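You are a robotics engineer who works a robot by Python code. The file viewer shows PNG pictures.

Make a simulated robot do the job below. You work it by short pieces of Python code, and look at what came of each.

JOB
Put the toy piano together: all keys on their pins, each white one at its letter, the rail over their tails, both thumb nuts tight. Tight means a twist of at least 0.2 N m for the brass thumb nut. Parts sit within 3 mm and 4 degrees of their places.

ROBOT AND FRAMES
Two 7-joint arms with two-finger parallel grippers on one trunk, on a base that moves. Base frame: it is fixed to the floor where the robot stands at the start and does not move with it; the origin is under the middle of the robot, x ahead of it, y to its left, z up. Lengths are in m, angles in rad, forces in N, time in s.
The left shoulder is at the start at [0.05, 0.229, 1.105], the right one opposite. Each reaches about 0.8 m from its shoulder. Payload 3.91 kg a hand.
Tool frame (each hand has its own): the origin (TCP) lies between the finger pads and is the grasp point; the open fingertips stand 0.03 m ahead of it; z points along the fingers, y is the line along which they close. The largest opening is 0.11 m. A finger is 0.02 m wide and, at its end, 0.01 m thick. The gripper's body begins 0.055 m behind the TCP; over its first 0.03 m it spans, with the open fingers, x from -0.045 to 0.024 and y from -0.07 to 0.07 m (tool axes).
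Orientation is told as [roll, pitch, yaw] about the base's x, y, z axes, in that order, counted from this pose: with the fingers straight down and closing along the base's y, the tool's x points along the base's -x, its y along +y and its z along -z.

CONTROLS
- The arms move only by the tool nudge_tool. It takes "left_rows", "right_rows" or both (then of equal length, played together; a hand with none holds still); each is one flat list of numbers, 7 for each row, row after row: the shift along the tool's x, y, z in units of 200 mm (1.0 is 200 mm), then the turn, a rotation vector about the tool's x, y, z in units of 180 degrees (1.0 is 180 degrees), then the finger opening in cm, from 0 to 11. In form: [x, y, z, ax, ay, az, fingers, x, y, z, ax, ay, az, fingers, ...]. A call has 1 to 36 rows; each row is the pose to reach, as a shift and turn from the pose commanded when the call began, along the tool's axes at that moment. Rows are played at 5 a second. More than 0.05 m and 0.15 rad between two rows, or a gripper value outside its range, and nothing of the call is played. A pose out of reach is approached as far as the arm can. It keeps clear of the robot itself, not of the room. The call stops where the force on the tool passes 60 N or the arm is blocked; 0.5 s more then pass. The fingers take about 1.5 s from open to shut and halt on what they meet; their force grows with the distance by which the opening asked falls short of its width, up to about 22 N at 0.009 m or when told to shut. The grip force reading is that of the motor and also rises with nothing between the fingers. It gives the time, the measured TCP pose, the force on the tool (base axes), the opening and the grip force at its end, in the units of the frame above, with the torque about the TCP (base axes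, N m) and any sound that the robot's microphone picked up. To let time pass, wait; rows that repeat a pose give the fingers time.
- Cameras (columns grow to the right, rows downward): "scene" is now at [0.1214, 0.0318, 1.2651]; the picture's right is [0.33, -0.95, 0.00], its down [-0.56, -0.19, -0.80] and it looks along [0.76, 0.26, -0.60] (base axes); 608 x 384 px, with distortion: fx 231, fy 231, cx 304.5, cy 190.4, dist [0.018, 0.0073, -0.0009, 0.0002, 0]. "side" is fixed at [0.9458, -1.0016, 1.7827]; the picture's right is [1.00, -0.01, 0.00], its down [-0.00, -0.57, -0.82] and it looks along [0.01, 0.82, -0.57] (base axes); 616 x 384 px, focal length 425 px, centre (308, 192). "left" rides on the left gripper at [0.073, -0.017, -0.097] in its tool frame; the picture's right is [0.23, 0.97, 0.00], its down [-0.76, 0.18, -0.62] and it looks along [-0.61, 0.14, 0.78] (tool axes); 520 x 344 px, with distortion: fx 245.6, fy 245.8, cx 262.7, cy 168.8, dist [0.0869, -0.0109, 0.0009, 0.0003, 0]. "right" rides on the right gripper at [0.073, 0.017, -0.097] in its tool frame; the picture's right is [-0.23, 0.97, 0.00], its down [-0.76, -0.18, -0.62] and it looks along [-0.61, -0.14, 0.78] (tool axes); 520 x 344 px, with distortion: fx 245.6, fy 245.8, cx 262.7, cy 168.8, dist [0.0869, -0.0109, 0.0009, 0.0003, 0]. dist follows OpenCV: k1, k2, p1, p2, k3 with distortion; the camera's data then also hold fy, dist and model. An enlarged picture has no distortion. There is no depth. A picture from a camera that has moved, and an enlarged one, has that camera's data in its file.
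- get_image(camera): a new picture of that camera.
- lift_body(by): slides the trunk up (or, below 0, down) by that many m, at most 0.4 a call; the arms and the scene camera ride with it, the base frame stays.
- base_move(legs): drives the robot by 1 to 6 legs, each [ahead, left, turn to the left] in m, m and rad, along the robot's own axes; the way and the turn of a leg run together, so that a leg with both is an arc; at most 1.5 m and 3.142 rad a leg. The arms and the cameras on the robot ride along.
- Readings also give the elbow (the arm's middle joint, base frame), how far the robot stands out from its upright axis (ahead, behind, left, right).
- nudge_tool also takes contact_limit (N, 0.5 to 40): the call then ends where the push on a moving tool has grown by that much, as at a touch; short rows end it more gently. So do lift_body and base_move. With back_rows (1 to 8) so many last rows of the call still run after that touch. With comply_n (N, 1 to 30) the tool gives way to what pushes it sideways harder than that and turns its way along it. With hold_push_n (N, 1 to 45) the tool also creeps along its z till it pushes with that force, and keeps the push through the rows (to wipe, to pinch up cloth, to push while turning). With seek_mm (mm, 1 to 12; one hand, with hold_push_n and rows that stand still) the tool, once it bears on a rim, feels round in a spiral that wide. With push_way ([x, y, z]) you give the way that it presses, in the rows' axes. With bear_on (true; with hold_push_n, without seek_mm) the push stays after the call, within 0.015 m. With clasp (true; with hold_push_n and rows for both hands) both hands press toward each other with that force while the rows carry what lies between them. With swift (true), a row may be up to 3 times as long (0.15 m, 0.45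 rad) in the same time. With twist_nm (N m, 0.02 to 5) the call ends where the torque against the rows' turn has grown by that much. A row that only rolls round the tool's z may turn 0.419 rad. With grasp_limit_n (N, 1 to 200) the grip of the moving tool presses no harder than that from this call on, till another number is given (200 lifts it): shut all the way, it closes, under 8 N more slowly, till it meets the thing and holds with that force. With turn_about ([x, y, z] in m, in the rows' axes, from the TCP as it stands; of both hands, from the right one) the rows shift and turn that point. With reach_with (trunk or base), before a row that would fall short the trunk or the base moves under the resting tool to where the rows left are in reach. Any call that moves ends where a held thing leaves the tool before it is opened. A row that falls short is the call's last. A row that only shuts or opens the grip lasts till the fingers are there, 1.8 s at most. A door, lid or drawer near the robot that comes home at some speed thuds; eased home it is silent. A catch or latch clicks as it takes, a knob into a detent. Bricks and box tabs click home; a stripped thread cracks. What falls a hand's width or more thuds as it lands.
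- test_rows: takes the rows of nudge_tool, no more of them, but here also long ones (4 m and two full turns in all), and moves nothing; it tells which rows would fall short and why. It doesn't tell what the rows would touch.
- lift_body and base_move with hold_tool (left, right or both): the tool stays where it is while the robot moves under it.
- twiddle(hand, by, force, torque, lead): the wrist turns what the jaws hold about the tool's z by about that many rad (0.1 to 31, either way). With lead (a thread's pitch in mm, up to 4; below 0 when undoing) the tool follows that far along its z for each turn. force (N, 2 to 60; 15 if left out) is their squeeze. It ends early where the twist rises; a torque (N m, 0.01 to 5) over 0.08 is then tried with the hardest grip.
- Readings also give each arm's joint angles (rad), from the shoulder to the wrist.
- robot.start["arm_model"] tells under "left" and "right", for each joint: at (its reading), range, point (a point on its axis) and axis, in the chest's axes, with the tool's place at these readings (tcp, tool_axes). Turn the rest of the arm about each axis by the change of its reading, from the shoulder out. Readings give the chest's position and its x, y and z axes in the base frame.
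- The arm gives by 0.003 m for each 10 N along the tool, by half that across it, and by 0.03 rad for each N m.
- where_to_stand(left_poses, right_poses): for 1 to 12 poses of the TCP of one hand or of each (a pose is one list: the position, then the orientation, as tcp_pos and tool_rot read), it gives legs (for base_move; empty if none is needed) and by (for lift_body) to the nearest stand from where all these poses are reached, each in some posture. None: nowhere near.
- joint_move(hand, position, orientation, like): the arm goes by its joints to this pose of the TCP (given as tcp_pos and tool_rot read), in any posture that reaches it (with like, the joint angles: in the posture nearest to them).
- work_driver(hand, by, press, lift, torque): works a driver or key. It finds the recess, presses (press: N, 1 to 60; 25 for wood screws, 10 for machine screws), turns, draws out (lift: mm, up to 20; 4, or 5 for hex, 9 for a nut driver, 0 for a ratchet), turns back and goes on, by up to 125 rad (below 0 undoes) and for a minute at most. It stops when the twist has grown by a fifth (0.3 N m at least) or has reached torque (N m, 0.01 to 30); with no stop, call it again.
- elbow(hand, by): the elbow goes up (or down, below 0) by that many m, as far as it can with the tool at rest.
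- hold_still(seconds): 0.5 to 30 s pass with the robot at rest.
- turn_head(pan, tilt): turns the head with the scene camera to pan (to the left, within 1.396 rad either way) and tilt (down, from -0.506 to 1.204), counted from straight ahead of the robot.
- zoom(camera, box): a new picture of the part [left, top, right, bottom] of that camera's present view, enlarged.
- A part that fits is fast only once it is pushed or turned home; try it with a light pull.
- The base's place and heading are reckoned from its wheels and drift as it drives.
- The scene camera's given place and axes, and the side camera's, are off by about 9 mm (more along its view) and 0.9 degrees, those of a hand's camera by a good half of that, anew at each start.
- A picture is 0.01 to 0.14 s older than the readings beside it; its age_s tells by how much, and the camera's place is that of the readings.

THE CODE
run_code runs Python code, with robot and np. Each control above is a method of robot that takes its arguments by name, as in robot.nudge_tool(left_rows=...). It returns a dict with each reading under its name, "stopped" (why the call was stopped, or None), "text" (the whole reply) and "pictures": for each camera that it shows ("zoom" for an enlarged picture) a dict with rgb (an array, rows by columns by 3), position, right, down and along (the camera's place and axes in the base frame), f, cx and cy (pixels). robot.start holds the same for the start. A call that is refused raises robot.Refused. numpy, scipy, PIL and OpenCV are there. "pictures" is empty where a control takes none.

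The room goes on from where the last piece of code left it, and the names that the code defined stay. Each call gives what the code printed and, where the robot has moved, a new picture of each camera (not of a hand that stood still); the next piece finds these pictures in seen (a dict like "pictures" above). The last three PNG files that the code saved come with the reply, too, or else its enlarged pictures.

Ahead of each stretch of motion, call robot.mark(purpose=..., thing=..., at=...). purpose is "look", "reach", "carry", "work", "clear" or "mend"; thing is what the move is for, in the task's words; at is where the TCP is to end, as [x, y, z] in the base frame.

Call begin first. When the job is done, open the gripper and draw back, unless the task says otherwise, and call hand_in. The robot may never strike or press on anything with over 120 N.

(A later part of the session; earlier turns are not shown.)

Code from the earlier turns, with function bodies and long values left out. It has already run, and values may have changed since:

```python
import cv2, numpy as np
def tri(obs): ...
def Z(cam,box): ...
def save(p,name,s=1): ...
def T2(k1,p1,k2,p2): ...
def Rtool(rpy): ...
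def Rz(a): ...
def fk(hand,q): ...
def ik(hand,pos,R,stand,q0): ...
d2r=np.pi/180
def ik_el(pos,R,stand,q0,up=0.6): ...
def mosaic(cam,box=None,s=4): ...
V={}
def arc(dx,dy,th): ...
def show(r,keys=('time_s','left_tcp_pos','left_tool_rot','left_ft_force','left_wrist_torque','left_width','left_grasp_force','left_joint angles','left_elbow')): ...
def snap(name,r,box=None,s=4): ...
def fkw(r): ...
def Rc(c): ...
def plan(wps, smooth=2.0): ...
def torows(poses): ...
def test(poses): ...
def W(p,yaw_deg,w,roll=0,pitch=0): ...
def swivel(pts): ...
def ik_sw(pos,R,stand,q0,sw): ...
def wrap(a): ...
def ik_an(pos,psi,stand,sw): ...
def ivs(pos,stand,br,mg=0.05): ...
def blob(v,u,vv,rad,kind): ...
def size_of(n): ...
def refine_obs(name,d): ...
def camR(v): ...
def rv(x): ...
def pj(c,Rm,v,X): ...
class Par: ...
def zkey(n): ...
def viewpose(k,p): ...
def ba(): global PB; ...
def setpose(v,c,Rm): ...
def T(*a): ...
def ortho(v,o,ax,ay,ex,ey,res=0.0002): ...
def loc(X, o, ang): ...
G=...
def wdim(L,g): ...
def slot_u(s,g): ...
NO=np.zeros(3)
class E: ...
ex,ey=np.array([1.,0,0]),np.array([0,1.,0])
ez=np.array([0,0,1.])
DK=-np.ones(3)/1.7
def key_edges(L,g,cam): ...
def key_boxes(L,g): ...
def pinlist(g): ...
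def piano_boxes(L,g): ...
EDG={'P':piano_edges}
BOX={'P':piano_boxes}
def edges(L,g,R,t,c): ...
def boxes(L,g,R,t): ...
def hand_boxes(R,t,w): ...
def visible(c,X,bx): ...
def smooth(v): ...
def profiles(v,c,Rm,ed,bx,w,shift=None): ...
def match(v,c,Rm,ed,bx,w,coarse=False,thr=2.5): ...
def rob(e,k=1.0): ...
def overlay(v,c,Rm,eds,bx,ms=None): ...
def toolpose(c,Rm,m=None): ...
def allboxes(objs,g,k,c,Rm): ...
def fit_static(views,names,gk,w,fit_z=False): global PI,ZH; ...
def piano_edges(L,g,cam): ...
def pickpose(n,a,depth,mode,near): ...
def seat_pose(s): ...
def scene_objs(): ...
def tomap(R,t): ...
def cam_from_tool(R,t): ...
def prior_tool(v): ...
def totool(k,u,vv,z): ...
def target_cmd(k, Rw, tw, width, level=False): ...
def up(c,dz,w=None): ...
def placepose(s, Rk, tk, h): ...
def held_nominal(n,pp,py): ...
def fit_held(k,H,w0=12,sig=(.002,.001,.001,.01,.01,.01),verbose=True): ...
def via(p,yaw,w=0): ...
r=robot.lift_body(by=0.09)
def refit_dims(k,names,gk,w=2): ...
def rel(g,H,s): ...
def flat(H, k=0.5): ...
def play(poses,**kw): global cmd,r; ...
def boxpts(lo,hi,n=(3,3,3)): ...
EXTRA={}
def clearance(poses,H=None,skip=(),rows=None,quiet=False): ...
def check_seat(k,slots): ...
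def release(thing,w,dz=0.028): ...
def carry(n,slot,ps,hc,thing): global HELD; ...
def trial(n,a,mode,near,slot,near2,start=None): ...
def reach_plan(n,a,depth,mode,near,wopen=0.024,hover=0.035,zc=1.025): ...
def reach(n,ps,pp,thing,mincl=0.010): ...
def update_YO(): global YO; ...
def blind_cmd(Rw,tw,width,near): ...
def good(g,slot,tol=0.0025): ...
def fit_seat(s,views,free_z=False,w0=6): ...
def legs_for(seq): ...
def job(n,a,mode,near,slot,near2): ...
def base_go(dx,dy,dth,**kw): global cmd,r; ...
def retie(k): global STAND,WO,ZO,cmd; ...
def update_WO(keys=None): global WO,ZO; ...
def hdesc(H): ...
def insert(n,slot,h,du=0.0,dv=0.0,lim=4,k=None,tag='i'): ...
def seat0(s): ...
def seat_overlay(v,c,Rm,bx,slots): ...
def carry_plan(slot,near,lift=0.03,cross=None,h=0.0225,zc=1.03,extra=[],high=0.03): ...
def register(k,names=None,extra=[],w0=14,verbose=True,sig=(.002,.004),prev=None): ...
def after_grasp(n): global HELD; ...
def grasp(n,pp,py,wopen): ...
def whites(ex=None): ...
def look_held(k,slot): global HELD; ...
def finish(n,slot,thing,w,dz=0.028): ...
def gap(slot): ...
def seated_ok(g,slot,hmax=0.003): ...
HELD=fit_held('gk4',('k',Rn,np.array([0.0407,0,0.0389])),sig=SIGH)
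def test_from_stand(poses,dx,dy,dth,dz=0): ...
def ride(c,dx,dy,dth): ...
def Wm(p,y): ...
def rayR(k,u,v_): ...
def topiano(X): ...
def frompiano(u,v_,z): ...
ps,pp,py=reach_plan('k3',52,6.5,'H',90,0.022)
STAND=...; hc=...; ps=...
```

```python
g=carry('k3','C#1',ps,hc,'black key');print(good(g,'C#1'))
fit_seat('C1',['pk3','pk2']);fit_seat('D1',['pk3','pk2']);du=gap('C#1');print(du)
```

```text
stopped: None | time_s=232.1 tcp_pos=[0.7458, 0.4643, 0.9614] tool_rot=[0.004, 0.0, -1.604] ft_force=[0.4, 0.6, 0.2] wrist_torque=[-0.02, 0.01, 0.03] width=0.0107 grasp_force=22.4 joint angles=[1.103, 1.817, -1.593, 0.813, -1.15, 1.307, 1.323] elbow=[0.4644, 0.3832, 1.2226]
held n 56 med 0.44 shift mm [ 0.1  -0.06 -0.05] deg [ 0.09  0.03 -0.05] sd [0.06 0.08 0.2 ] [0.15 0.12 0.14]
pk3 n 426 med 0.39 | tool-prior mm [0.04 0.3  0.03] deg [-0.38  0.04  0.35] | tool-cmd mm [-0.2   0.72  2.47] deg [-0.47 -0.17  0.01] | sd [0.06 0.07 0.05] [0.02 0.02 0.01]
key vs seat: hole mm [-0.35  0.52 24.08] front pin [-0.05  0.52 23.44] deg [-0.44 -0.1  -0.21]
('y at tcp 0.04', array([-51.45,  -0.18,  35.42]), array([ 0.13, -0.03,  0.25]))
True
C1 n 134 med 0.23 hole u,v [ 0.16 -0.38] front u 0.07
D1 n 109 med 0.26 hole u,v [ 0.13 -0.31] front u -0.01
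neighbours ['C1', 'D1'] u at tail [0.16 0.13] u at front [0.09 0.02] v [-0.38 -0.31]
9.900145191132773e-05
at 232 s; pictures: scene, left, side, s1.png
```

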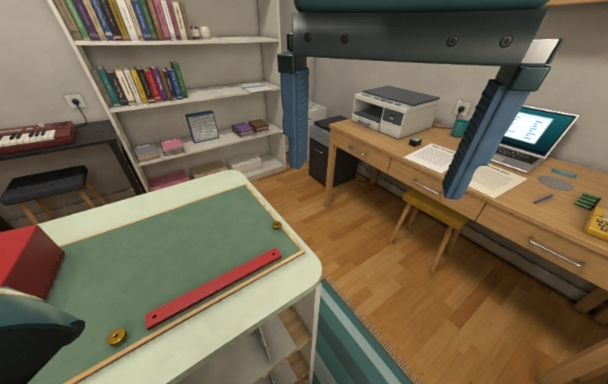

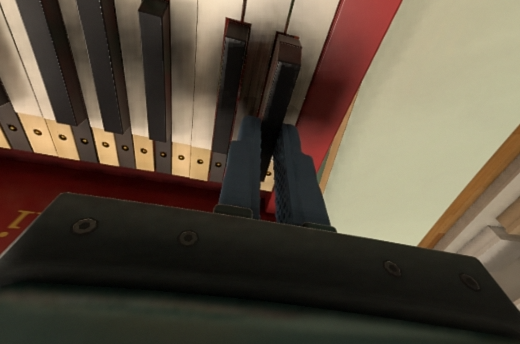

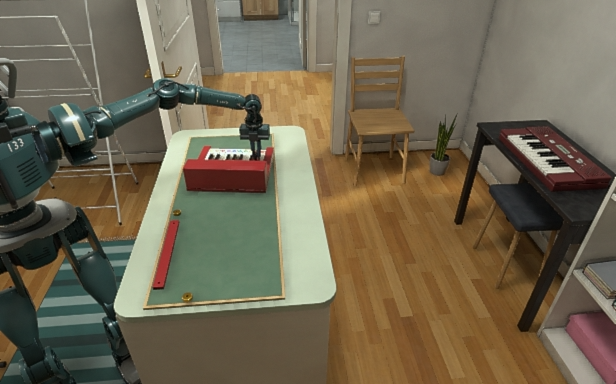

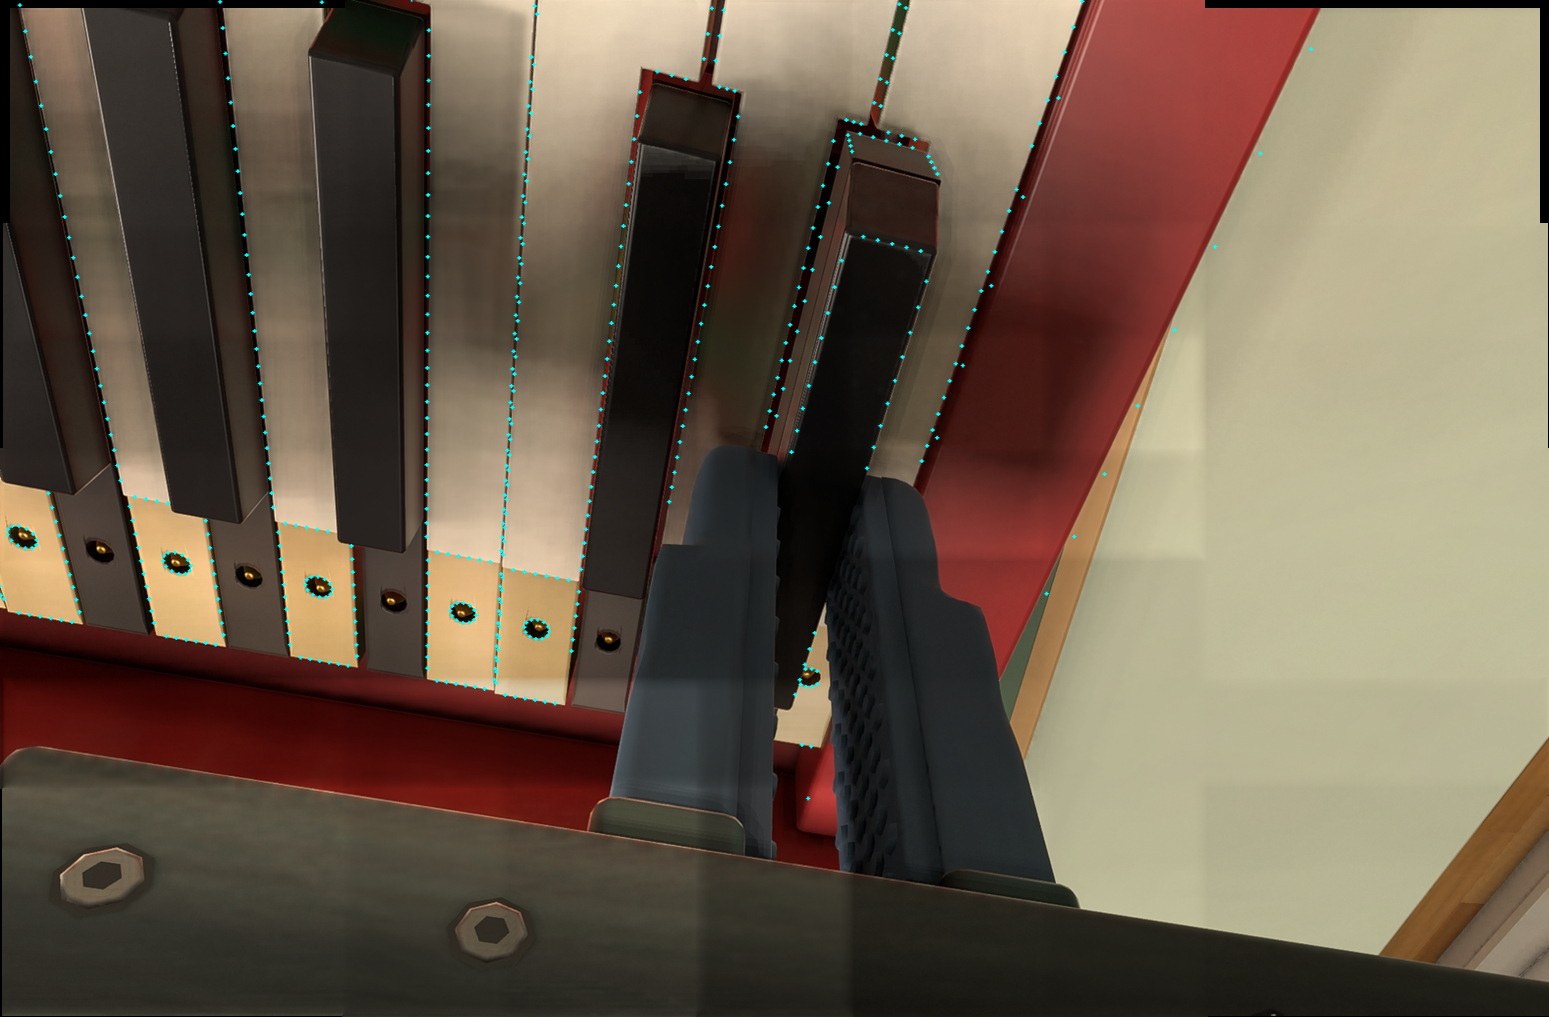

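```python
g=insert('k3','C#1',0.0018,du=0.0001,dv=-0.0002)
ok=seated_ok(g,'C#1',0.004);print(ok)
```

```text
stopped: None | time_s=233.9 tcp_pos=[0.7482, 0.4625, 0.9407] tool_rot=[0.001, 0.012, -1.599] ft_force=[-0.6, -0.4, 0.4] wrist_torque=[-0.01, -0.01, -0.02] width=0.0107 grasp_force=22.5 joint angles=[1.096, 1.787, -1.669, 0.803, -1.1, 1.248, 1.325] elbow=[0.4716, 0.3806, 1.2172]
held n 49 med 0.37 shift mm [-0.11  0.15  0.04] deg [-0.23 -0.03  0.02] sd [0.12 0.07 0.2 ] [0.15 0.14 0.14]
ik3 n 378 med 0.41 | tool-prior mm [ 0.19 -0.28  0.66] deg [0.24 0.09 0.2 ] | tool-cmd mm [0.2  0.18 3.39] deg [ 0.07 -0.06  0.09] | sd [0.06 0.06 0.06] [0.02 0.02 0.01]
key vs seat: hole mm [ 0.51 -0.39  2.24] front pin [ 0.39 -0.39  3.03] deg [0.54 0.13 0.08]
('y at tcp 0.19', array([-51.55,  -0.05,  35.44]), array([-0.1 , -0.05,  0.27]))
True
at 234 s; pictures: scene, left, side, s1.png
```

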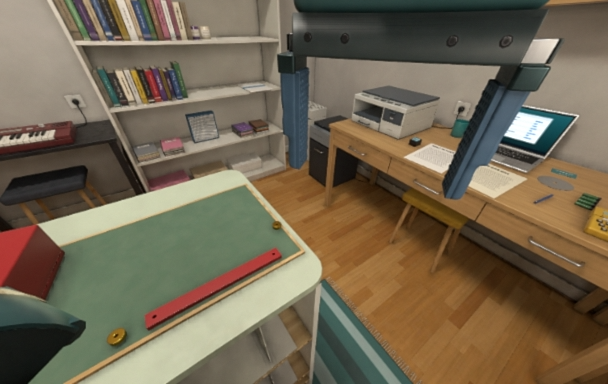

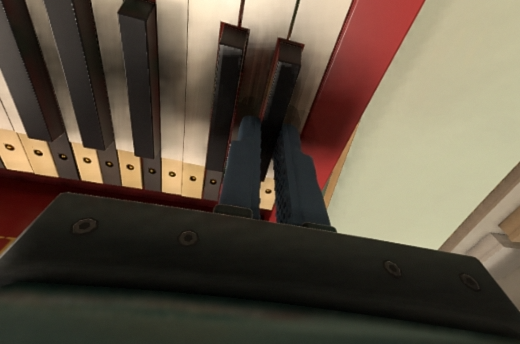

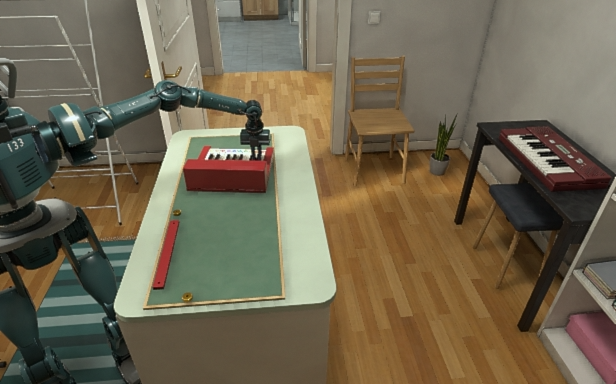

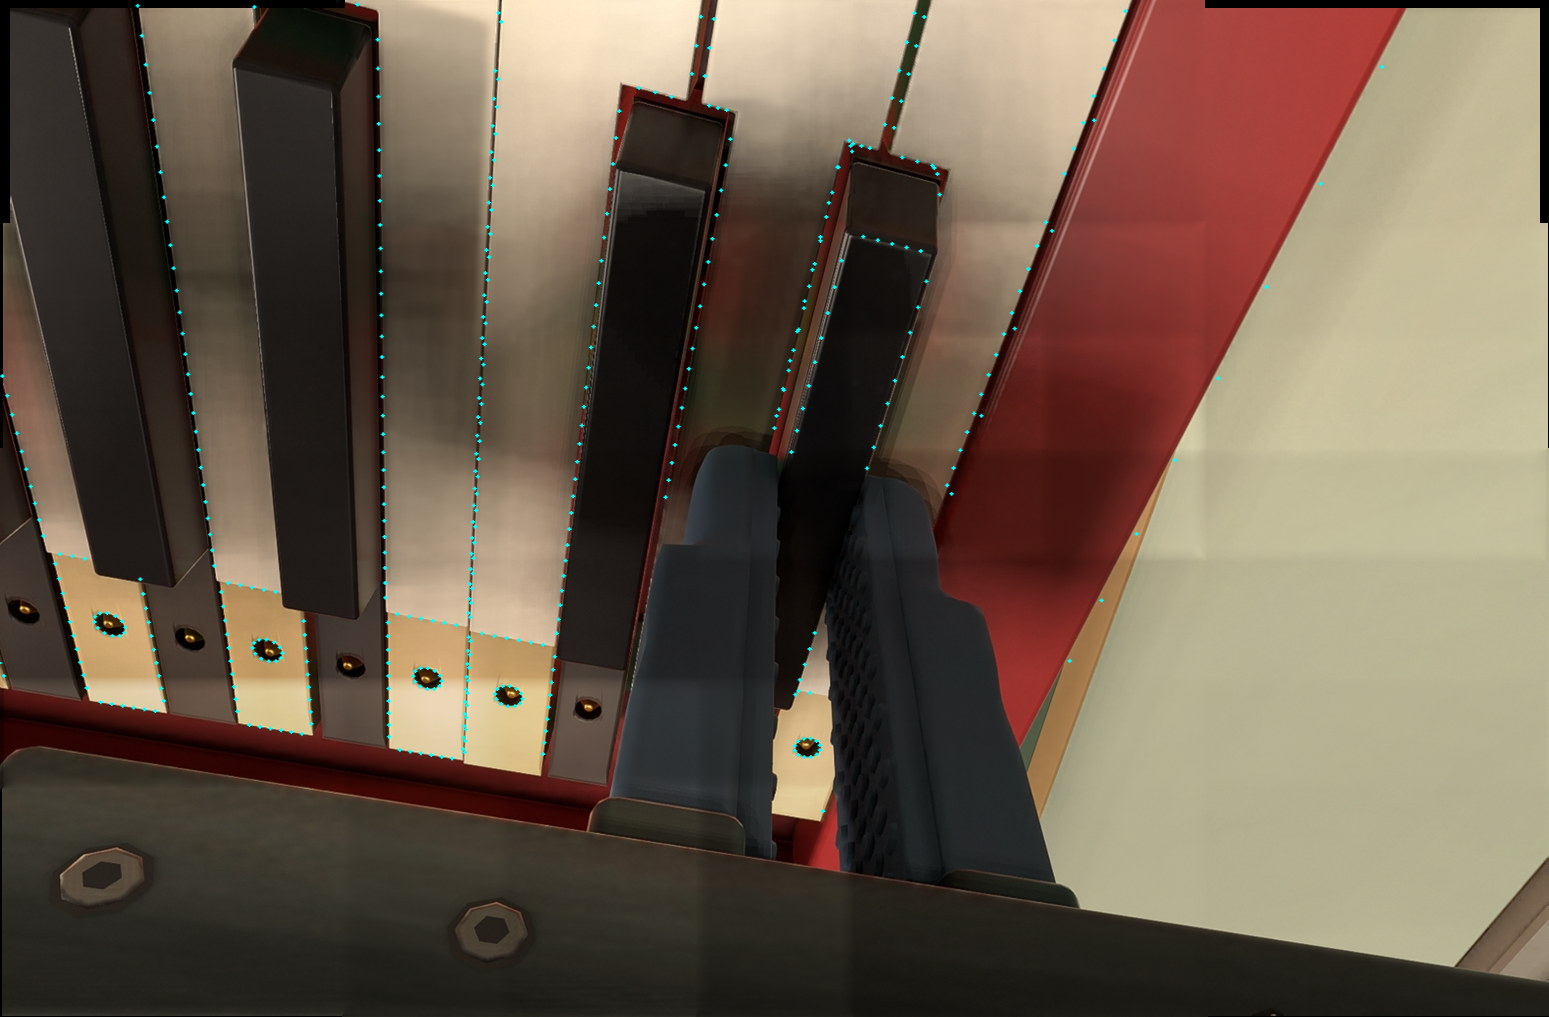

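```python
finish('k3','C#1','black key',0.0143)
print(list(V.keys()))
```

```text
stopped: None | time_s=235.2 tcp_pos=[0.7461, 0.4637, 0.969] tool_rot=[0.001, 0.01, -1.598] ft_force=[-0.8, 0.0, -0.2] wrist_torque=[-0.03, -0.02, -0.01] width=0.0143 grasp_force=0.1 joint angles=[1.133, 1.822, -1.571, 0.826, -1.206, 1.335, 1.351] elbow=[0.4627, 0.3867, 1.2229]
rk3 n 440 med 0.38 | tool-prior mm [-0.09  0.43 -0.78] deg [-0.28 -0.04  0.22] | tool-cmd mm [0.2  0.47 2.56] deg [-0.2  -0.11  0.14] | sd [0.06 0.08 0.05] [0.02 0.02 0.01]
['scene0', 'side0', 'left0', 'left1', 'scene1', 'p1', 'hG', 'gG', 'pG', 'iG', 'rG', 'hEb', 'gEb', 'pEb', 'iEb', 'jEb', 'rEb', 'hDb', 'gDb', 'pDb', 'iDb', 'rDb', 'hCb', 'gCb', 'pCb', 'iCb', 'rCb', 'hk6', 'gk6', 'pk6', 'ik6', 'rk6', 'hB', 'gB', 'pB', 'iB', 'rB', 'hA', 'gA', 'pA', 'iA', 'rA', 'hk5', 'gk5', 'pk5', 'ik5', 'rk5', 'hk7', 'gk7', 'pk7', 'ik7', 'rk7', 'hk4', 'gk4', 'pk4', 'ik4', 'rk4', 'hF', 'gF', 'pF', 'iF', 'rF', 'hEa', 'gEa', 'pEa', 'iEa', 'rEa', 'hCa', 'gCa', 'pCa', 'iCa', 'rCa', 'hDa', 'gDa', 'pDa', 'iDa', 'rDa', 'hk1', 'gk1', 'pk1', 'ik1', 'rk1', 'hk2', 'gk2', 'pk2', 'ik2', 'rk2', 'hk3', 'gk3', 'pk3', 'ik3', 'rk3']
at 235 s; pictures: scene, left, side, s3.png
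```

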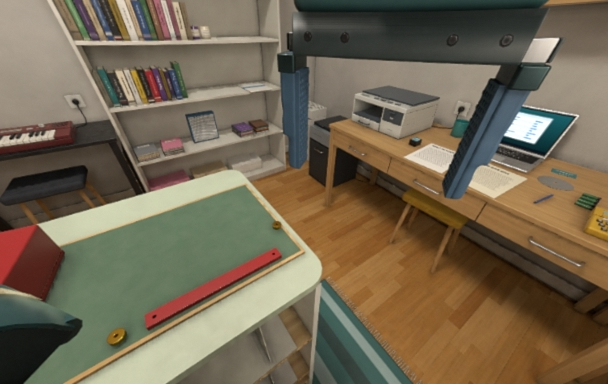

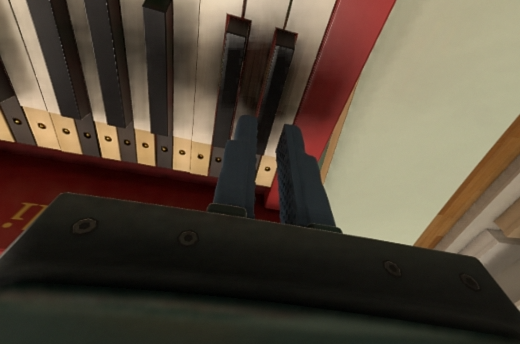

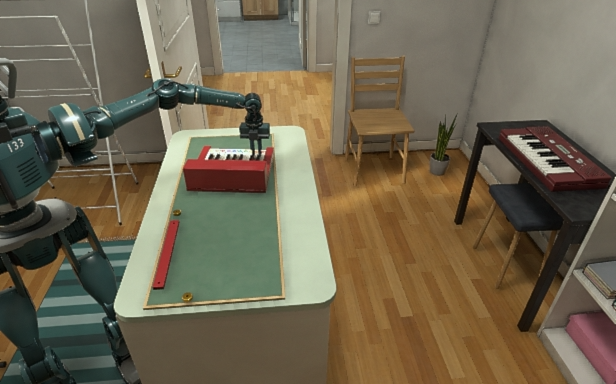

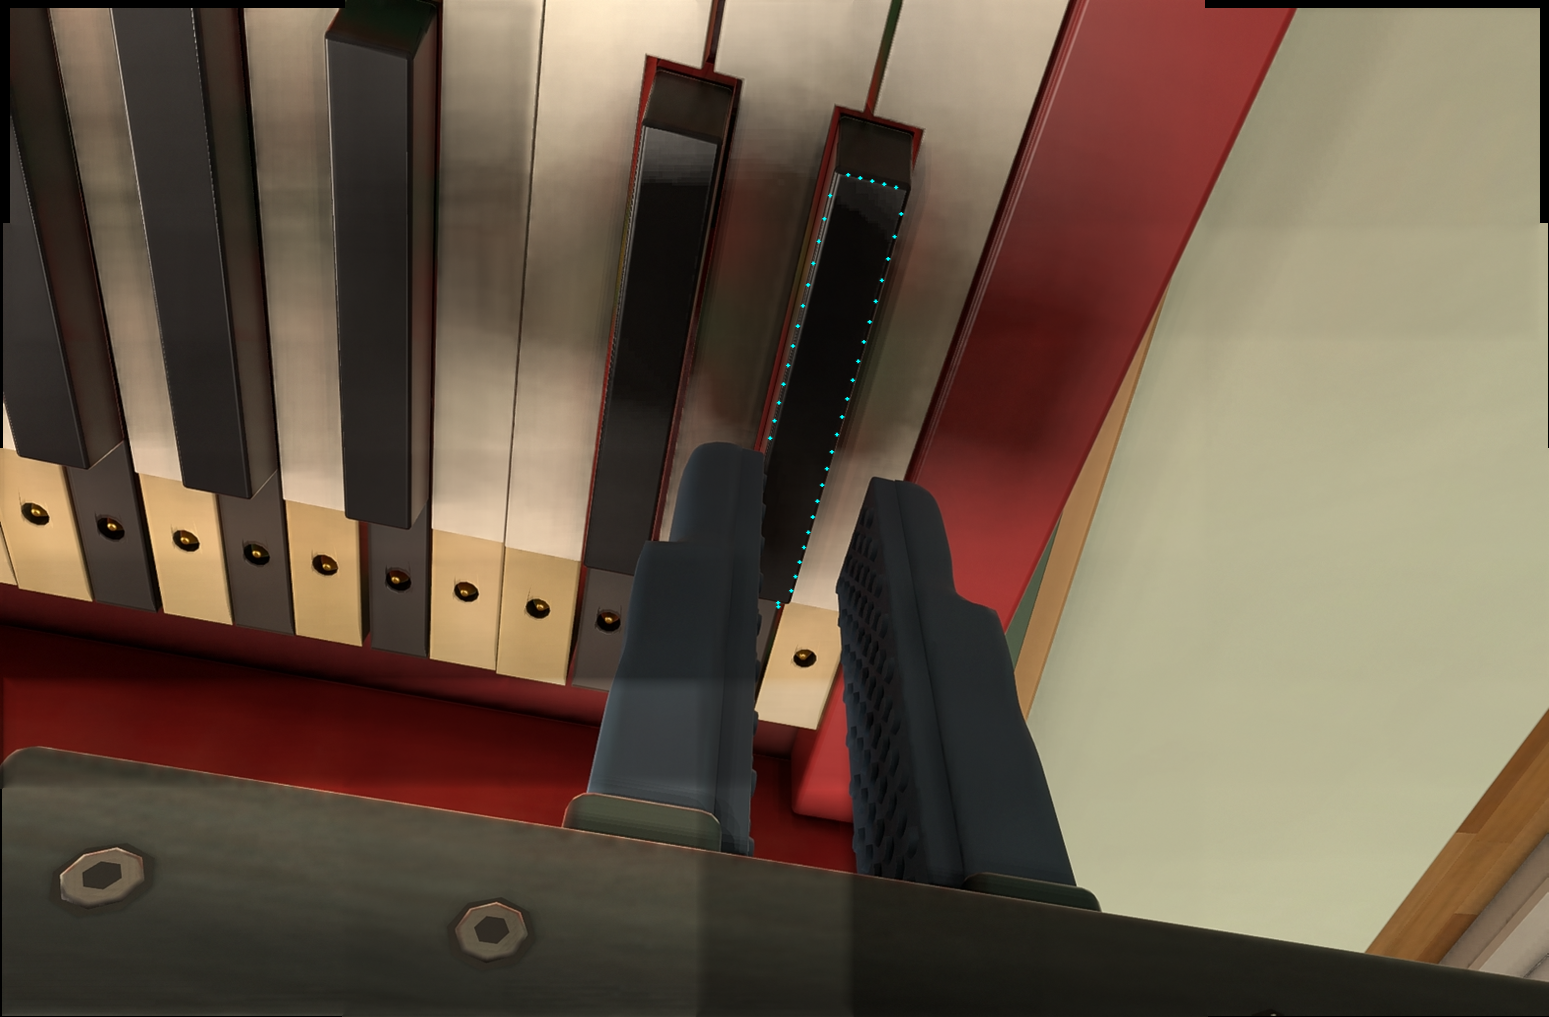

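```python
V['scene2']=mosaic('scene',[95,205,305,355],6);save(V['scene2']['rgb'],'s1.png')
V['side2']=mosaic('side',[135,130,290,315],6);save(V['side2']['rgb'],'s2.png')
print(V['scene2']['rgb'].shape,V['side2']['rgb'].shape)
```

```text
(891, 1246, 3) (1109, 933, 3)
at 235 s; pictures: s1.png, s2.png
```

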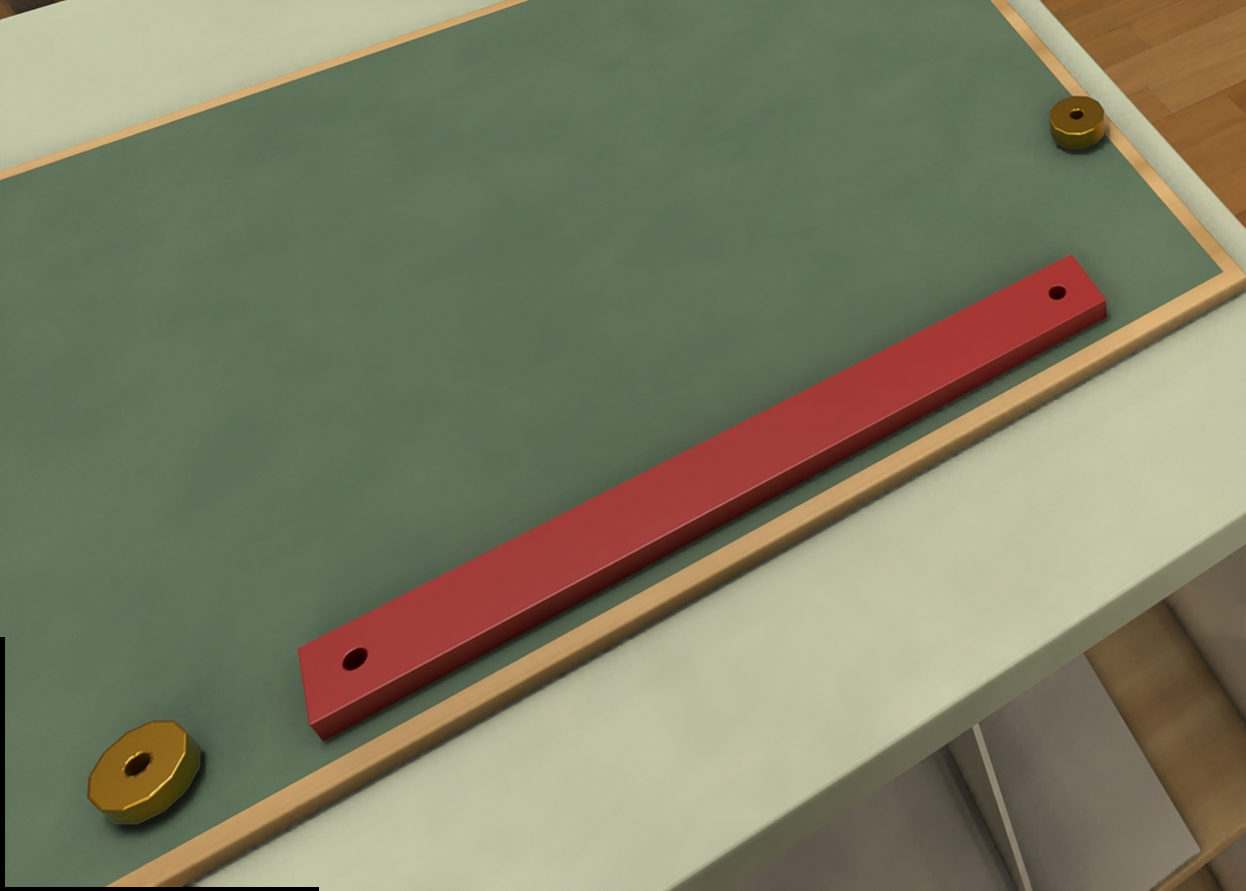

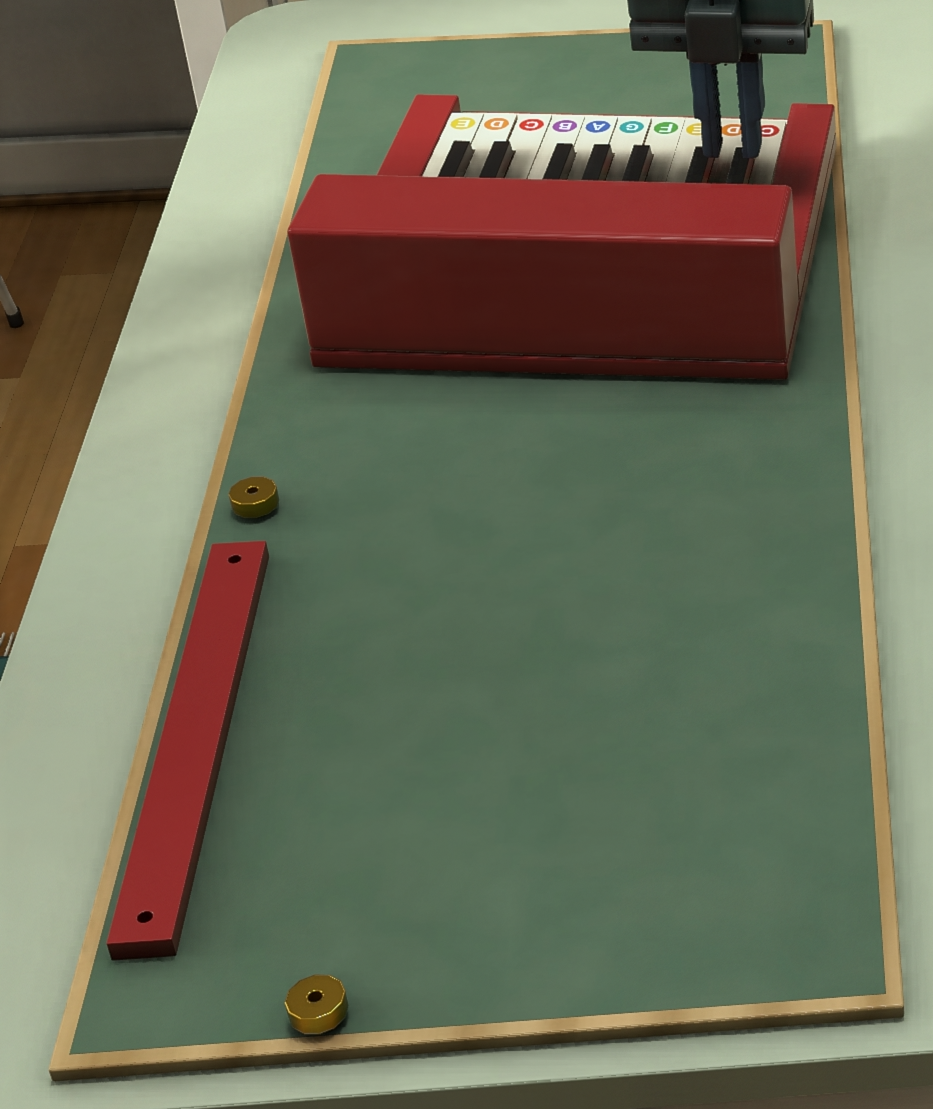

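```python
import types
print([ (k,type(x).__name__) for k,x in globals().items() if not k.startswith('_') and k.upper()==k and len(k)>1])
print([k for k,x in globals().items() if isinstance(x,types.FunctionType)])
def crop(im,x,y,w,h,s): return cv2.resize(im[y:y+h,x:x+w],None,fx=s,fy=s,interpolation=cv2.INTER_CUBIC)
a=V['scene2']['rgb'];b=V['side2']['rgb']
t1=np.hstack([crop(a,70,700,150,150,4),crop(a,1027,75,100,100,6)]);t2=np.hstack([crop(b,204,450,100,100,6),crop(b,266,955,100,100,6)])
save(np.vstack([t1,t2]),'s1.png')
print(EXTRA,PB)
```

```text
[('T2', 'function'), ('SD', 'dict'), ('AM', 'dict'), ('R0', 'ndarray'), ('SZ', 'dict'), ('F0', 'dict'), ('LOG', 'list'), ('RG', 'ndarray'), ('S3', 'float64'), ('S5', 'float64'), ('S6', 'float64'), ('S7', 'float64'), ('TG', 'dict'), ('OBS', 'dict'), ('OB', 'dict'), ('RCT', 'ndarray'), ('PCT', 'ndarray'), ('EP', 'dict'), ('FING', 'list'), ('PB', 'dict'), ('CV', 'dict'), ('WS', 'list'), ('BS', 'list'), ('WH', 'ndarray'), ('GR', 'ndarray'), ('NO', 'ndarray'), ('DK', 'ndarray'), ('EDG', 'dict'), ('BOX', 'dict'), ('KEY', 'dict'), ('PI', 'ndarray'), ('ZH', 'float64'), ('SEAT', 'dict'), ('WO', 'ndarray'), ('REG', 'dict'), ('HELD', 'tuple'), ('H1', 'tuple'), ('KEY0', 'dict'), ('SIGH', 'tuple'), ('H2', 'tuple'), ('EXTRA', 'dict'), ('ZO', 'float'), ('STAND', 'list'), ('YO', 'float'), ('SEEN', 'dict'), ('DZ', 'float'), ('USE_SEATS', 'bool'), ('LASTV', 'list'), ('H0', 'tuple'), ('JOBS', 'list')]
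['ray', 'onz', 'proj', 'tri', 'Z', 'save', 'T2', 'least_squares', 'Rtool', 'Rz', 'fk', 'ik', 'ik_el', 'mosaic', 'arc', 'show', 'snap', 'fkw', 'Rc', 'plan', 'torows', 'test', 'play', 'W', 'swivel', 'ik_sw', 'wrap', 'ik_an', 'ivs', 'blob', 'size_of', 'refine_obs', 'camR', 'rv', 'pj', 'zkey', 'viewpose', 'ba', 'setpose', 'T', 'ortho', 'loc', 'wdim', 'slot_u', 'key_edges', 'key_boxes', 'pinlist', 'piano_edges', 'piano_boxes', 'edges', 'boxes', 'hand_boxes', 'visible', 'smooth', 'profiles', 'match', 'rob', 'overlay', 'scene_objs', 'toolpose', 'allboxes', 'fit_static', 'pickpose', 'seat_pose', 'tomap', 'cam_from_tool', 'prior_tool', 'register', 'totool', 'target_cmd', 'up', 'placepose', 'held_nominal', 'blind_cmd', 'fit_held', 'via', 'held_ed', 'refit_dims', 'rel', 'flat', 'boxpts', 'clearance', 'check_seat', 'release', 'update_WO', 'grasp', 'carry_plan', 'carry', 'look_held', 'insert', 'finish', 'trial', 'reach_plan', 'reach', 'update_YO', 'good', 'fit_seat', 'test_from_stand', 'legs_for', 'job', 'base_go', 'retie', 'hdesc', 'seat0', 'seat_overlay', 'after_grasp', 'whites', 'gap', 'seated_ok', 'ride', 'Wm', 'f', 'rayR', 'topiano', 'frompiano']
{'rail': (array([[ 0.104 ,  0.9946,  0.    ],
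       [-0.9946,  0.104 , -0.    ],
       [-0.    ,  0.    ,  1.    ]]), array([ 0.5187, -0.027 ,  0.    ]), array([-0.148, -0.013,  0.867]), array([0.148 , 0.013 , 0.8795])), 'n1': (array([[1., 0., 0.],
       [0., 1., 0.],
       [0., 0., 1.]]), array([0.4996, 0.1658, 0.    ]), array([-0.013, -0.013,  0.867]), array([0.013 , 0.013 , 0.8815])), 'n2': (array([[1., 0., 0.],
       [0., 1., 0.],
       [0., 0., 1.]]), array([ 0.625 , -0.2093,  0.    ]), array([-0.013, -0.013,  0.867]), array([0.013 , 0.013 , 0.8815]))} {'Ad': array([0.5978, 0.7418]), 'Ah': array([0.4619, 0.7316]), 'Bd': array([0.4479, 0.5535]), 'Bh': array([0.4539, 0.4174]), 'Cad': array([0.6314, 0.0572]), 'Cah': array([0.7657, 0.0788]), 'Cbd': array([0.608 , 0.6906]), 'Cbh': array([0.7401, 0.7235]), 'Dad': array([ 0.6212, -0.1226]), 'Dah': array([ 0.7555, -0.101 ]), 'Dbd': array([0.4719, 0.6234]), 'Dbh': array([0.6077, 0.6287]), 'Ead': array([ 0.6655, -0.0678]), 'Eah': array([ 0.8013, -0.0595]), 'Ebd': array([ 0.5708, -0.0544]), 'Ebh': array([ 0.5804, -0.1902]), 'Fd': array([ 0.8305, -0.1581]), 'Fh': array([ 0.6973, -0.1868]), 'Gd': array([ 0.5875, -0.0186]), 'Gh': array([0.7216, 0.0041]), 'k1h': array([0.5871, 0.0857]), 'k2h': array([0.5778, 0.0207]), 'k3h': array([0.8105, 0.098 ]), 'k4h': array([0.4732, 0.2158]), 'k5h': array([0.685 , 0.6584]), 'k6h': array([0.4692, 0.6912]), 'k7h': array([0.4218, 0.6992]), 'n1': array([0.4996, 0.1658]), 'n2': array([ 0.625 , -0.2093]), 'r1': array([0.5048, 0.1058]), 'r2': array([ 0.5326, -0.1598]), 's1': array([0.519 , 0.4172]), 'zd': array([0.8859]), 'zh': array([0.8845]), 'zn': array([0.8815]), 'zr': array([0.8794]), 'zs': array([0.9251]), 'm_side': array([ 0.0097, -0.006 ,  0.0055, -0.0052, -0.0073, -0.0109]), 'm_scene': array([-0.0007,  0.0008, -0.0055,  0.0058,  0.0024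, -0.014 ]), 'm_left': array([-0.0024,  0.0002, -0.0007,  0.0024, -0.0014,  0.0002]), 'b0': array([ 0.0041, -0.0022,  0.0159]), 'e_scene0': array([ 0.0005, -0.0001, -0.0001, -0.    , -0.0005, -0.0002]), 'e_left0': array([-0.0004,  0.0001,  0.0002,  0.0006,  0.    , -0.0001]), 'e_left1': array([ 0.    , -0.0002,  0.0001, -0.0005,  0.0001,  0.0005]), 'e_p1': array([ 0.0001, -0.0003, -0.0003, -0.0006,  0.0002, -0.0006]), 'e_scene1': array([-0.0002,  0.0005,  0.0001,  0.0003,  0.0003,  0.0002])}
at 235 s; pictures: s1.png
```

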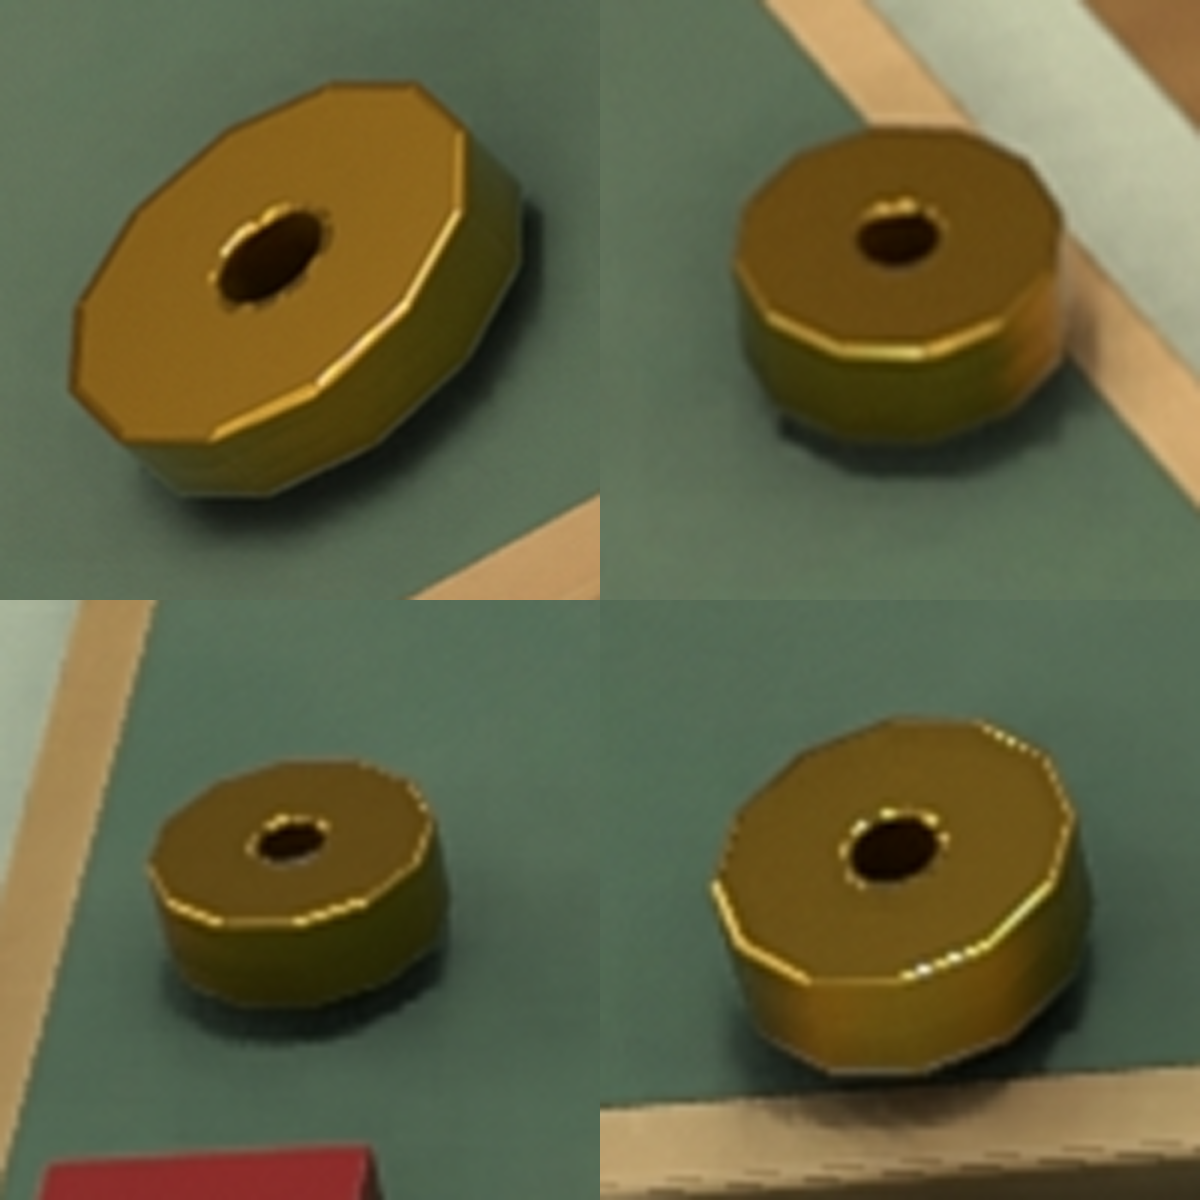

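```python
RD=np.array([1.,-1,0])*0.8
G.update(rl=148.,rw=13.,rh=11.7,ru=133.4,rr=3.5,na=13.,nh=11.,nr=3.0,nz=13.8)
def rail_edges(L,g,cam):
    e=E();l,w,h=g['rl'],g['rw'],g['rh']
    for s in (-1,1):
        side=cam is not None and s*cam[1]*1000>w;end=cam is not None and s*cam[0]*1000>l
        e.seg((-l,s*w,0),(l,s*w,0),90,s*ey,NO,'rtopS' if side else 'rtop')
        e.seg((-l,s*w,-h),(l,s*w,-h),60,s*ey,NO,'bot')
        e.seg((s*l,-w,0),(s*l,w,0),10,s*ex,NO,'rendS' if end else 'rend');e.seg((s*l,-w,-h),(s*l,w,-h),8,s*ex,NO,'bot')
        e.circ((s*g['ru'],0,0),g['rr'],14,DK,'rhole')
    return e.done()
def rail_boxes(L,g): return [((-g['rl'],-g['rw'],-g['rh']),(g['rl'],g['rw'],0))]
def nut_edges(L,g,cam):
    e=E();a=g['na'];b=a*np.tan(np.pi/12)
    for i in range(12):
        n=np.array([np.cos(i*np.pi/6),np.sin(i*np.pi/6),0]);t=np.array([-n[1],n[0],0]);front=cam is not None and cam@n*1000>a
        z=np.array([0,0,-g['nh']+.3 if front else -.3]);e.seg(n*(a-.15)-t*b+z,n*(a-.15)+t*b+z,4,n-ez*(1 if front else -1)*0,NO,'nbot' if front else 'ntop')
    e.circ((0,0,-.3),g['nr'],12,DK,'nhole')
    return e.done()
def nut_boxes(L,g): a=g['na']*.69;return [((-a,-a,-g['nh']+1),(a,a,-1))]
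ez=np.array([0,0,1.])
EDG['R']=rail_edges;BOX['R']=rail_boxes;EDG['N']=nut_edges;BOX['N']=nut_boxes
def viewpose2(k,e=np.zeros(6)):
    v=V[k];Rm=camR(v);c=np.array(v['position'],float);m=PB['m_'+v['cam']];c=c+Rm@m[:3];Rm=Rm@rv(m[3:])
    if v['cam']!='side': Rm,c=tomap(Rm,c)
    return c+e[:3],rv(e[3:])@Rm
LOOSE={'rail':['R',np.array([.5187,-.027,.8794,np.arctan2(-.9946,.104)])],'n1':['N',np.array([.4996,.1658,.8815,0.])],'n2':['N',np.array([.625,-.2093,.8815,0.])]}
def draw(k,e=np.zeros(6)):
    c,Rm=viewpose2(k,e);eds=[edges(L,G,Rz(p[3]),p[:3],c) for L,p in LOOSE.values()];bx=[b for L,p in LOOSE.values() for b in boxes(L,G,Rz(p[3]),p[:3])]
    return overlay(V[k],c,Rm,eds,bx)
save(draw('scene2'),'s1.png');save(draw('side2'),'s2.png')
```

```text
at 235 s; pictures: s1.png, s2.png
```

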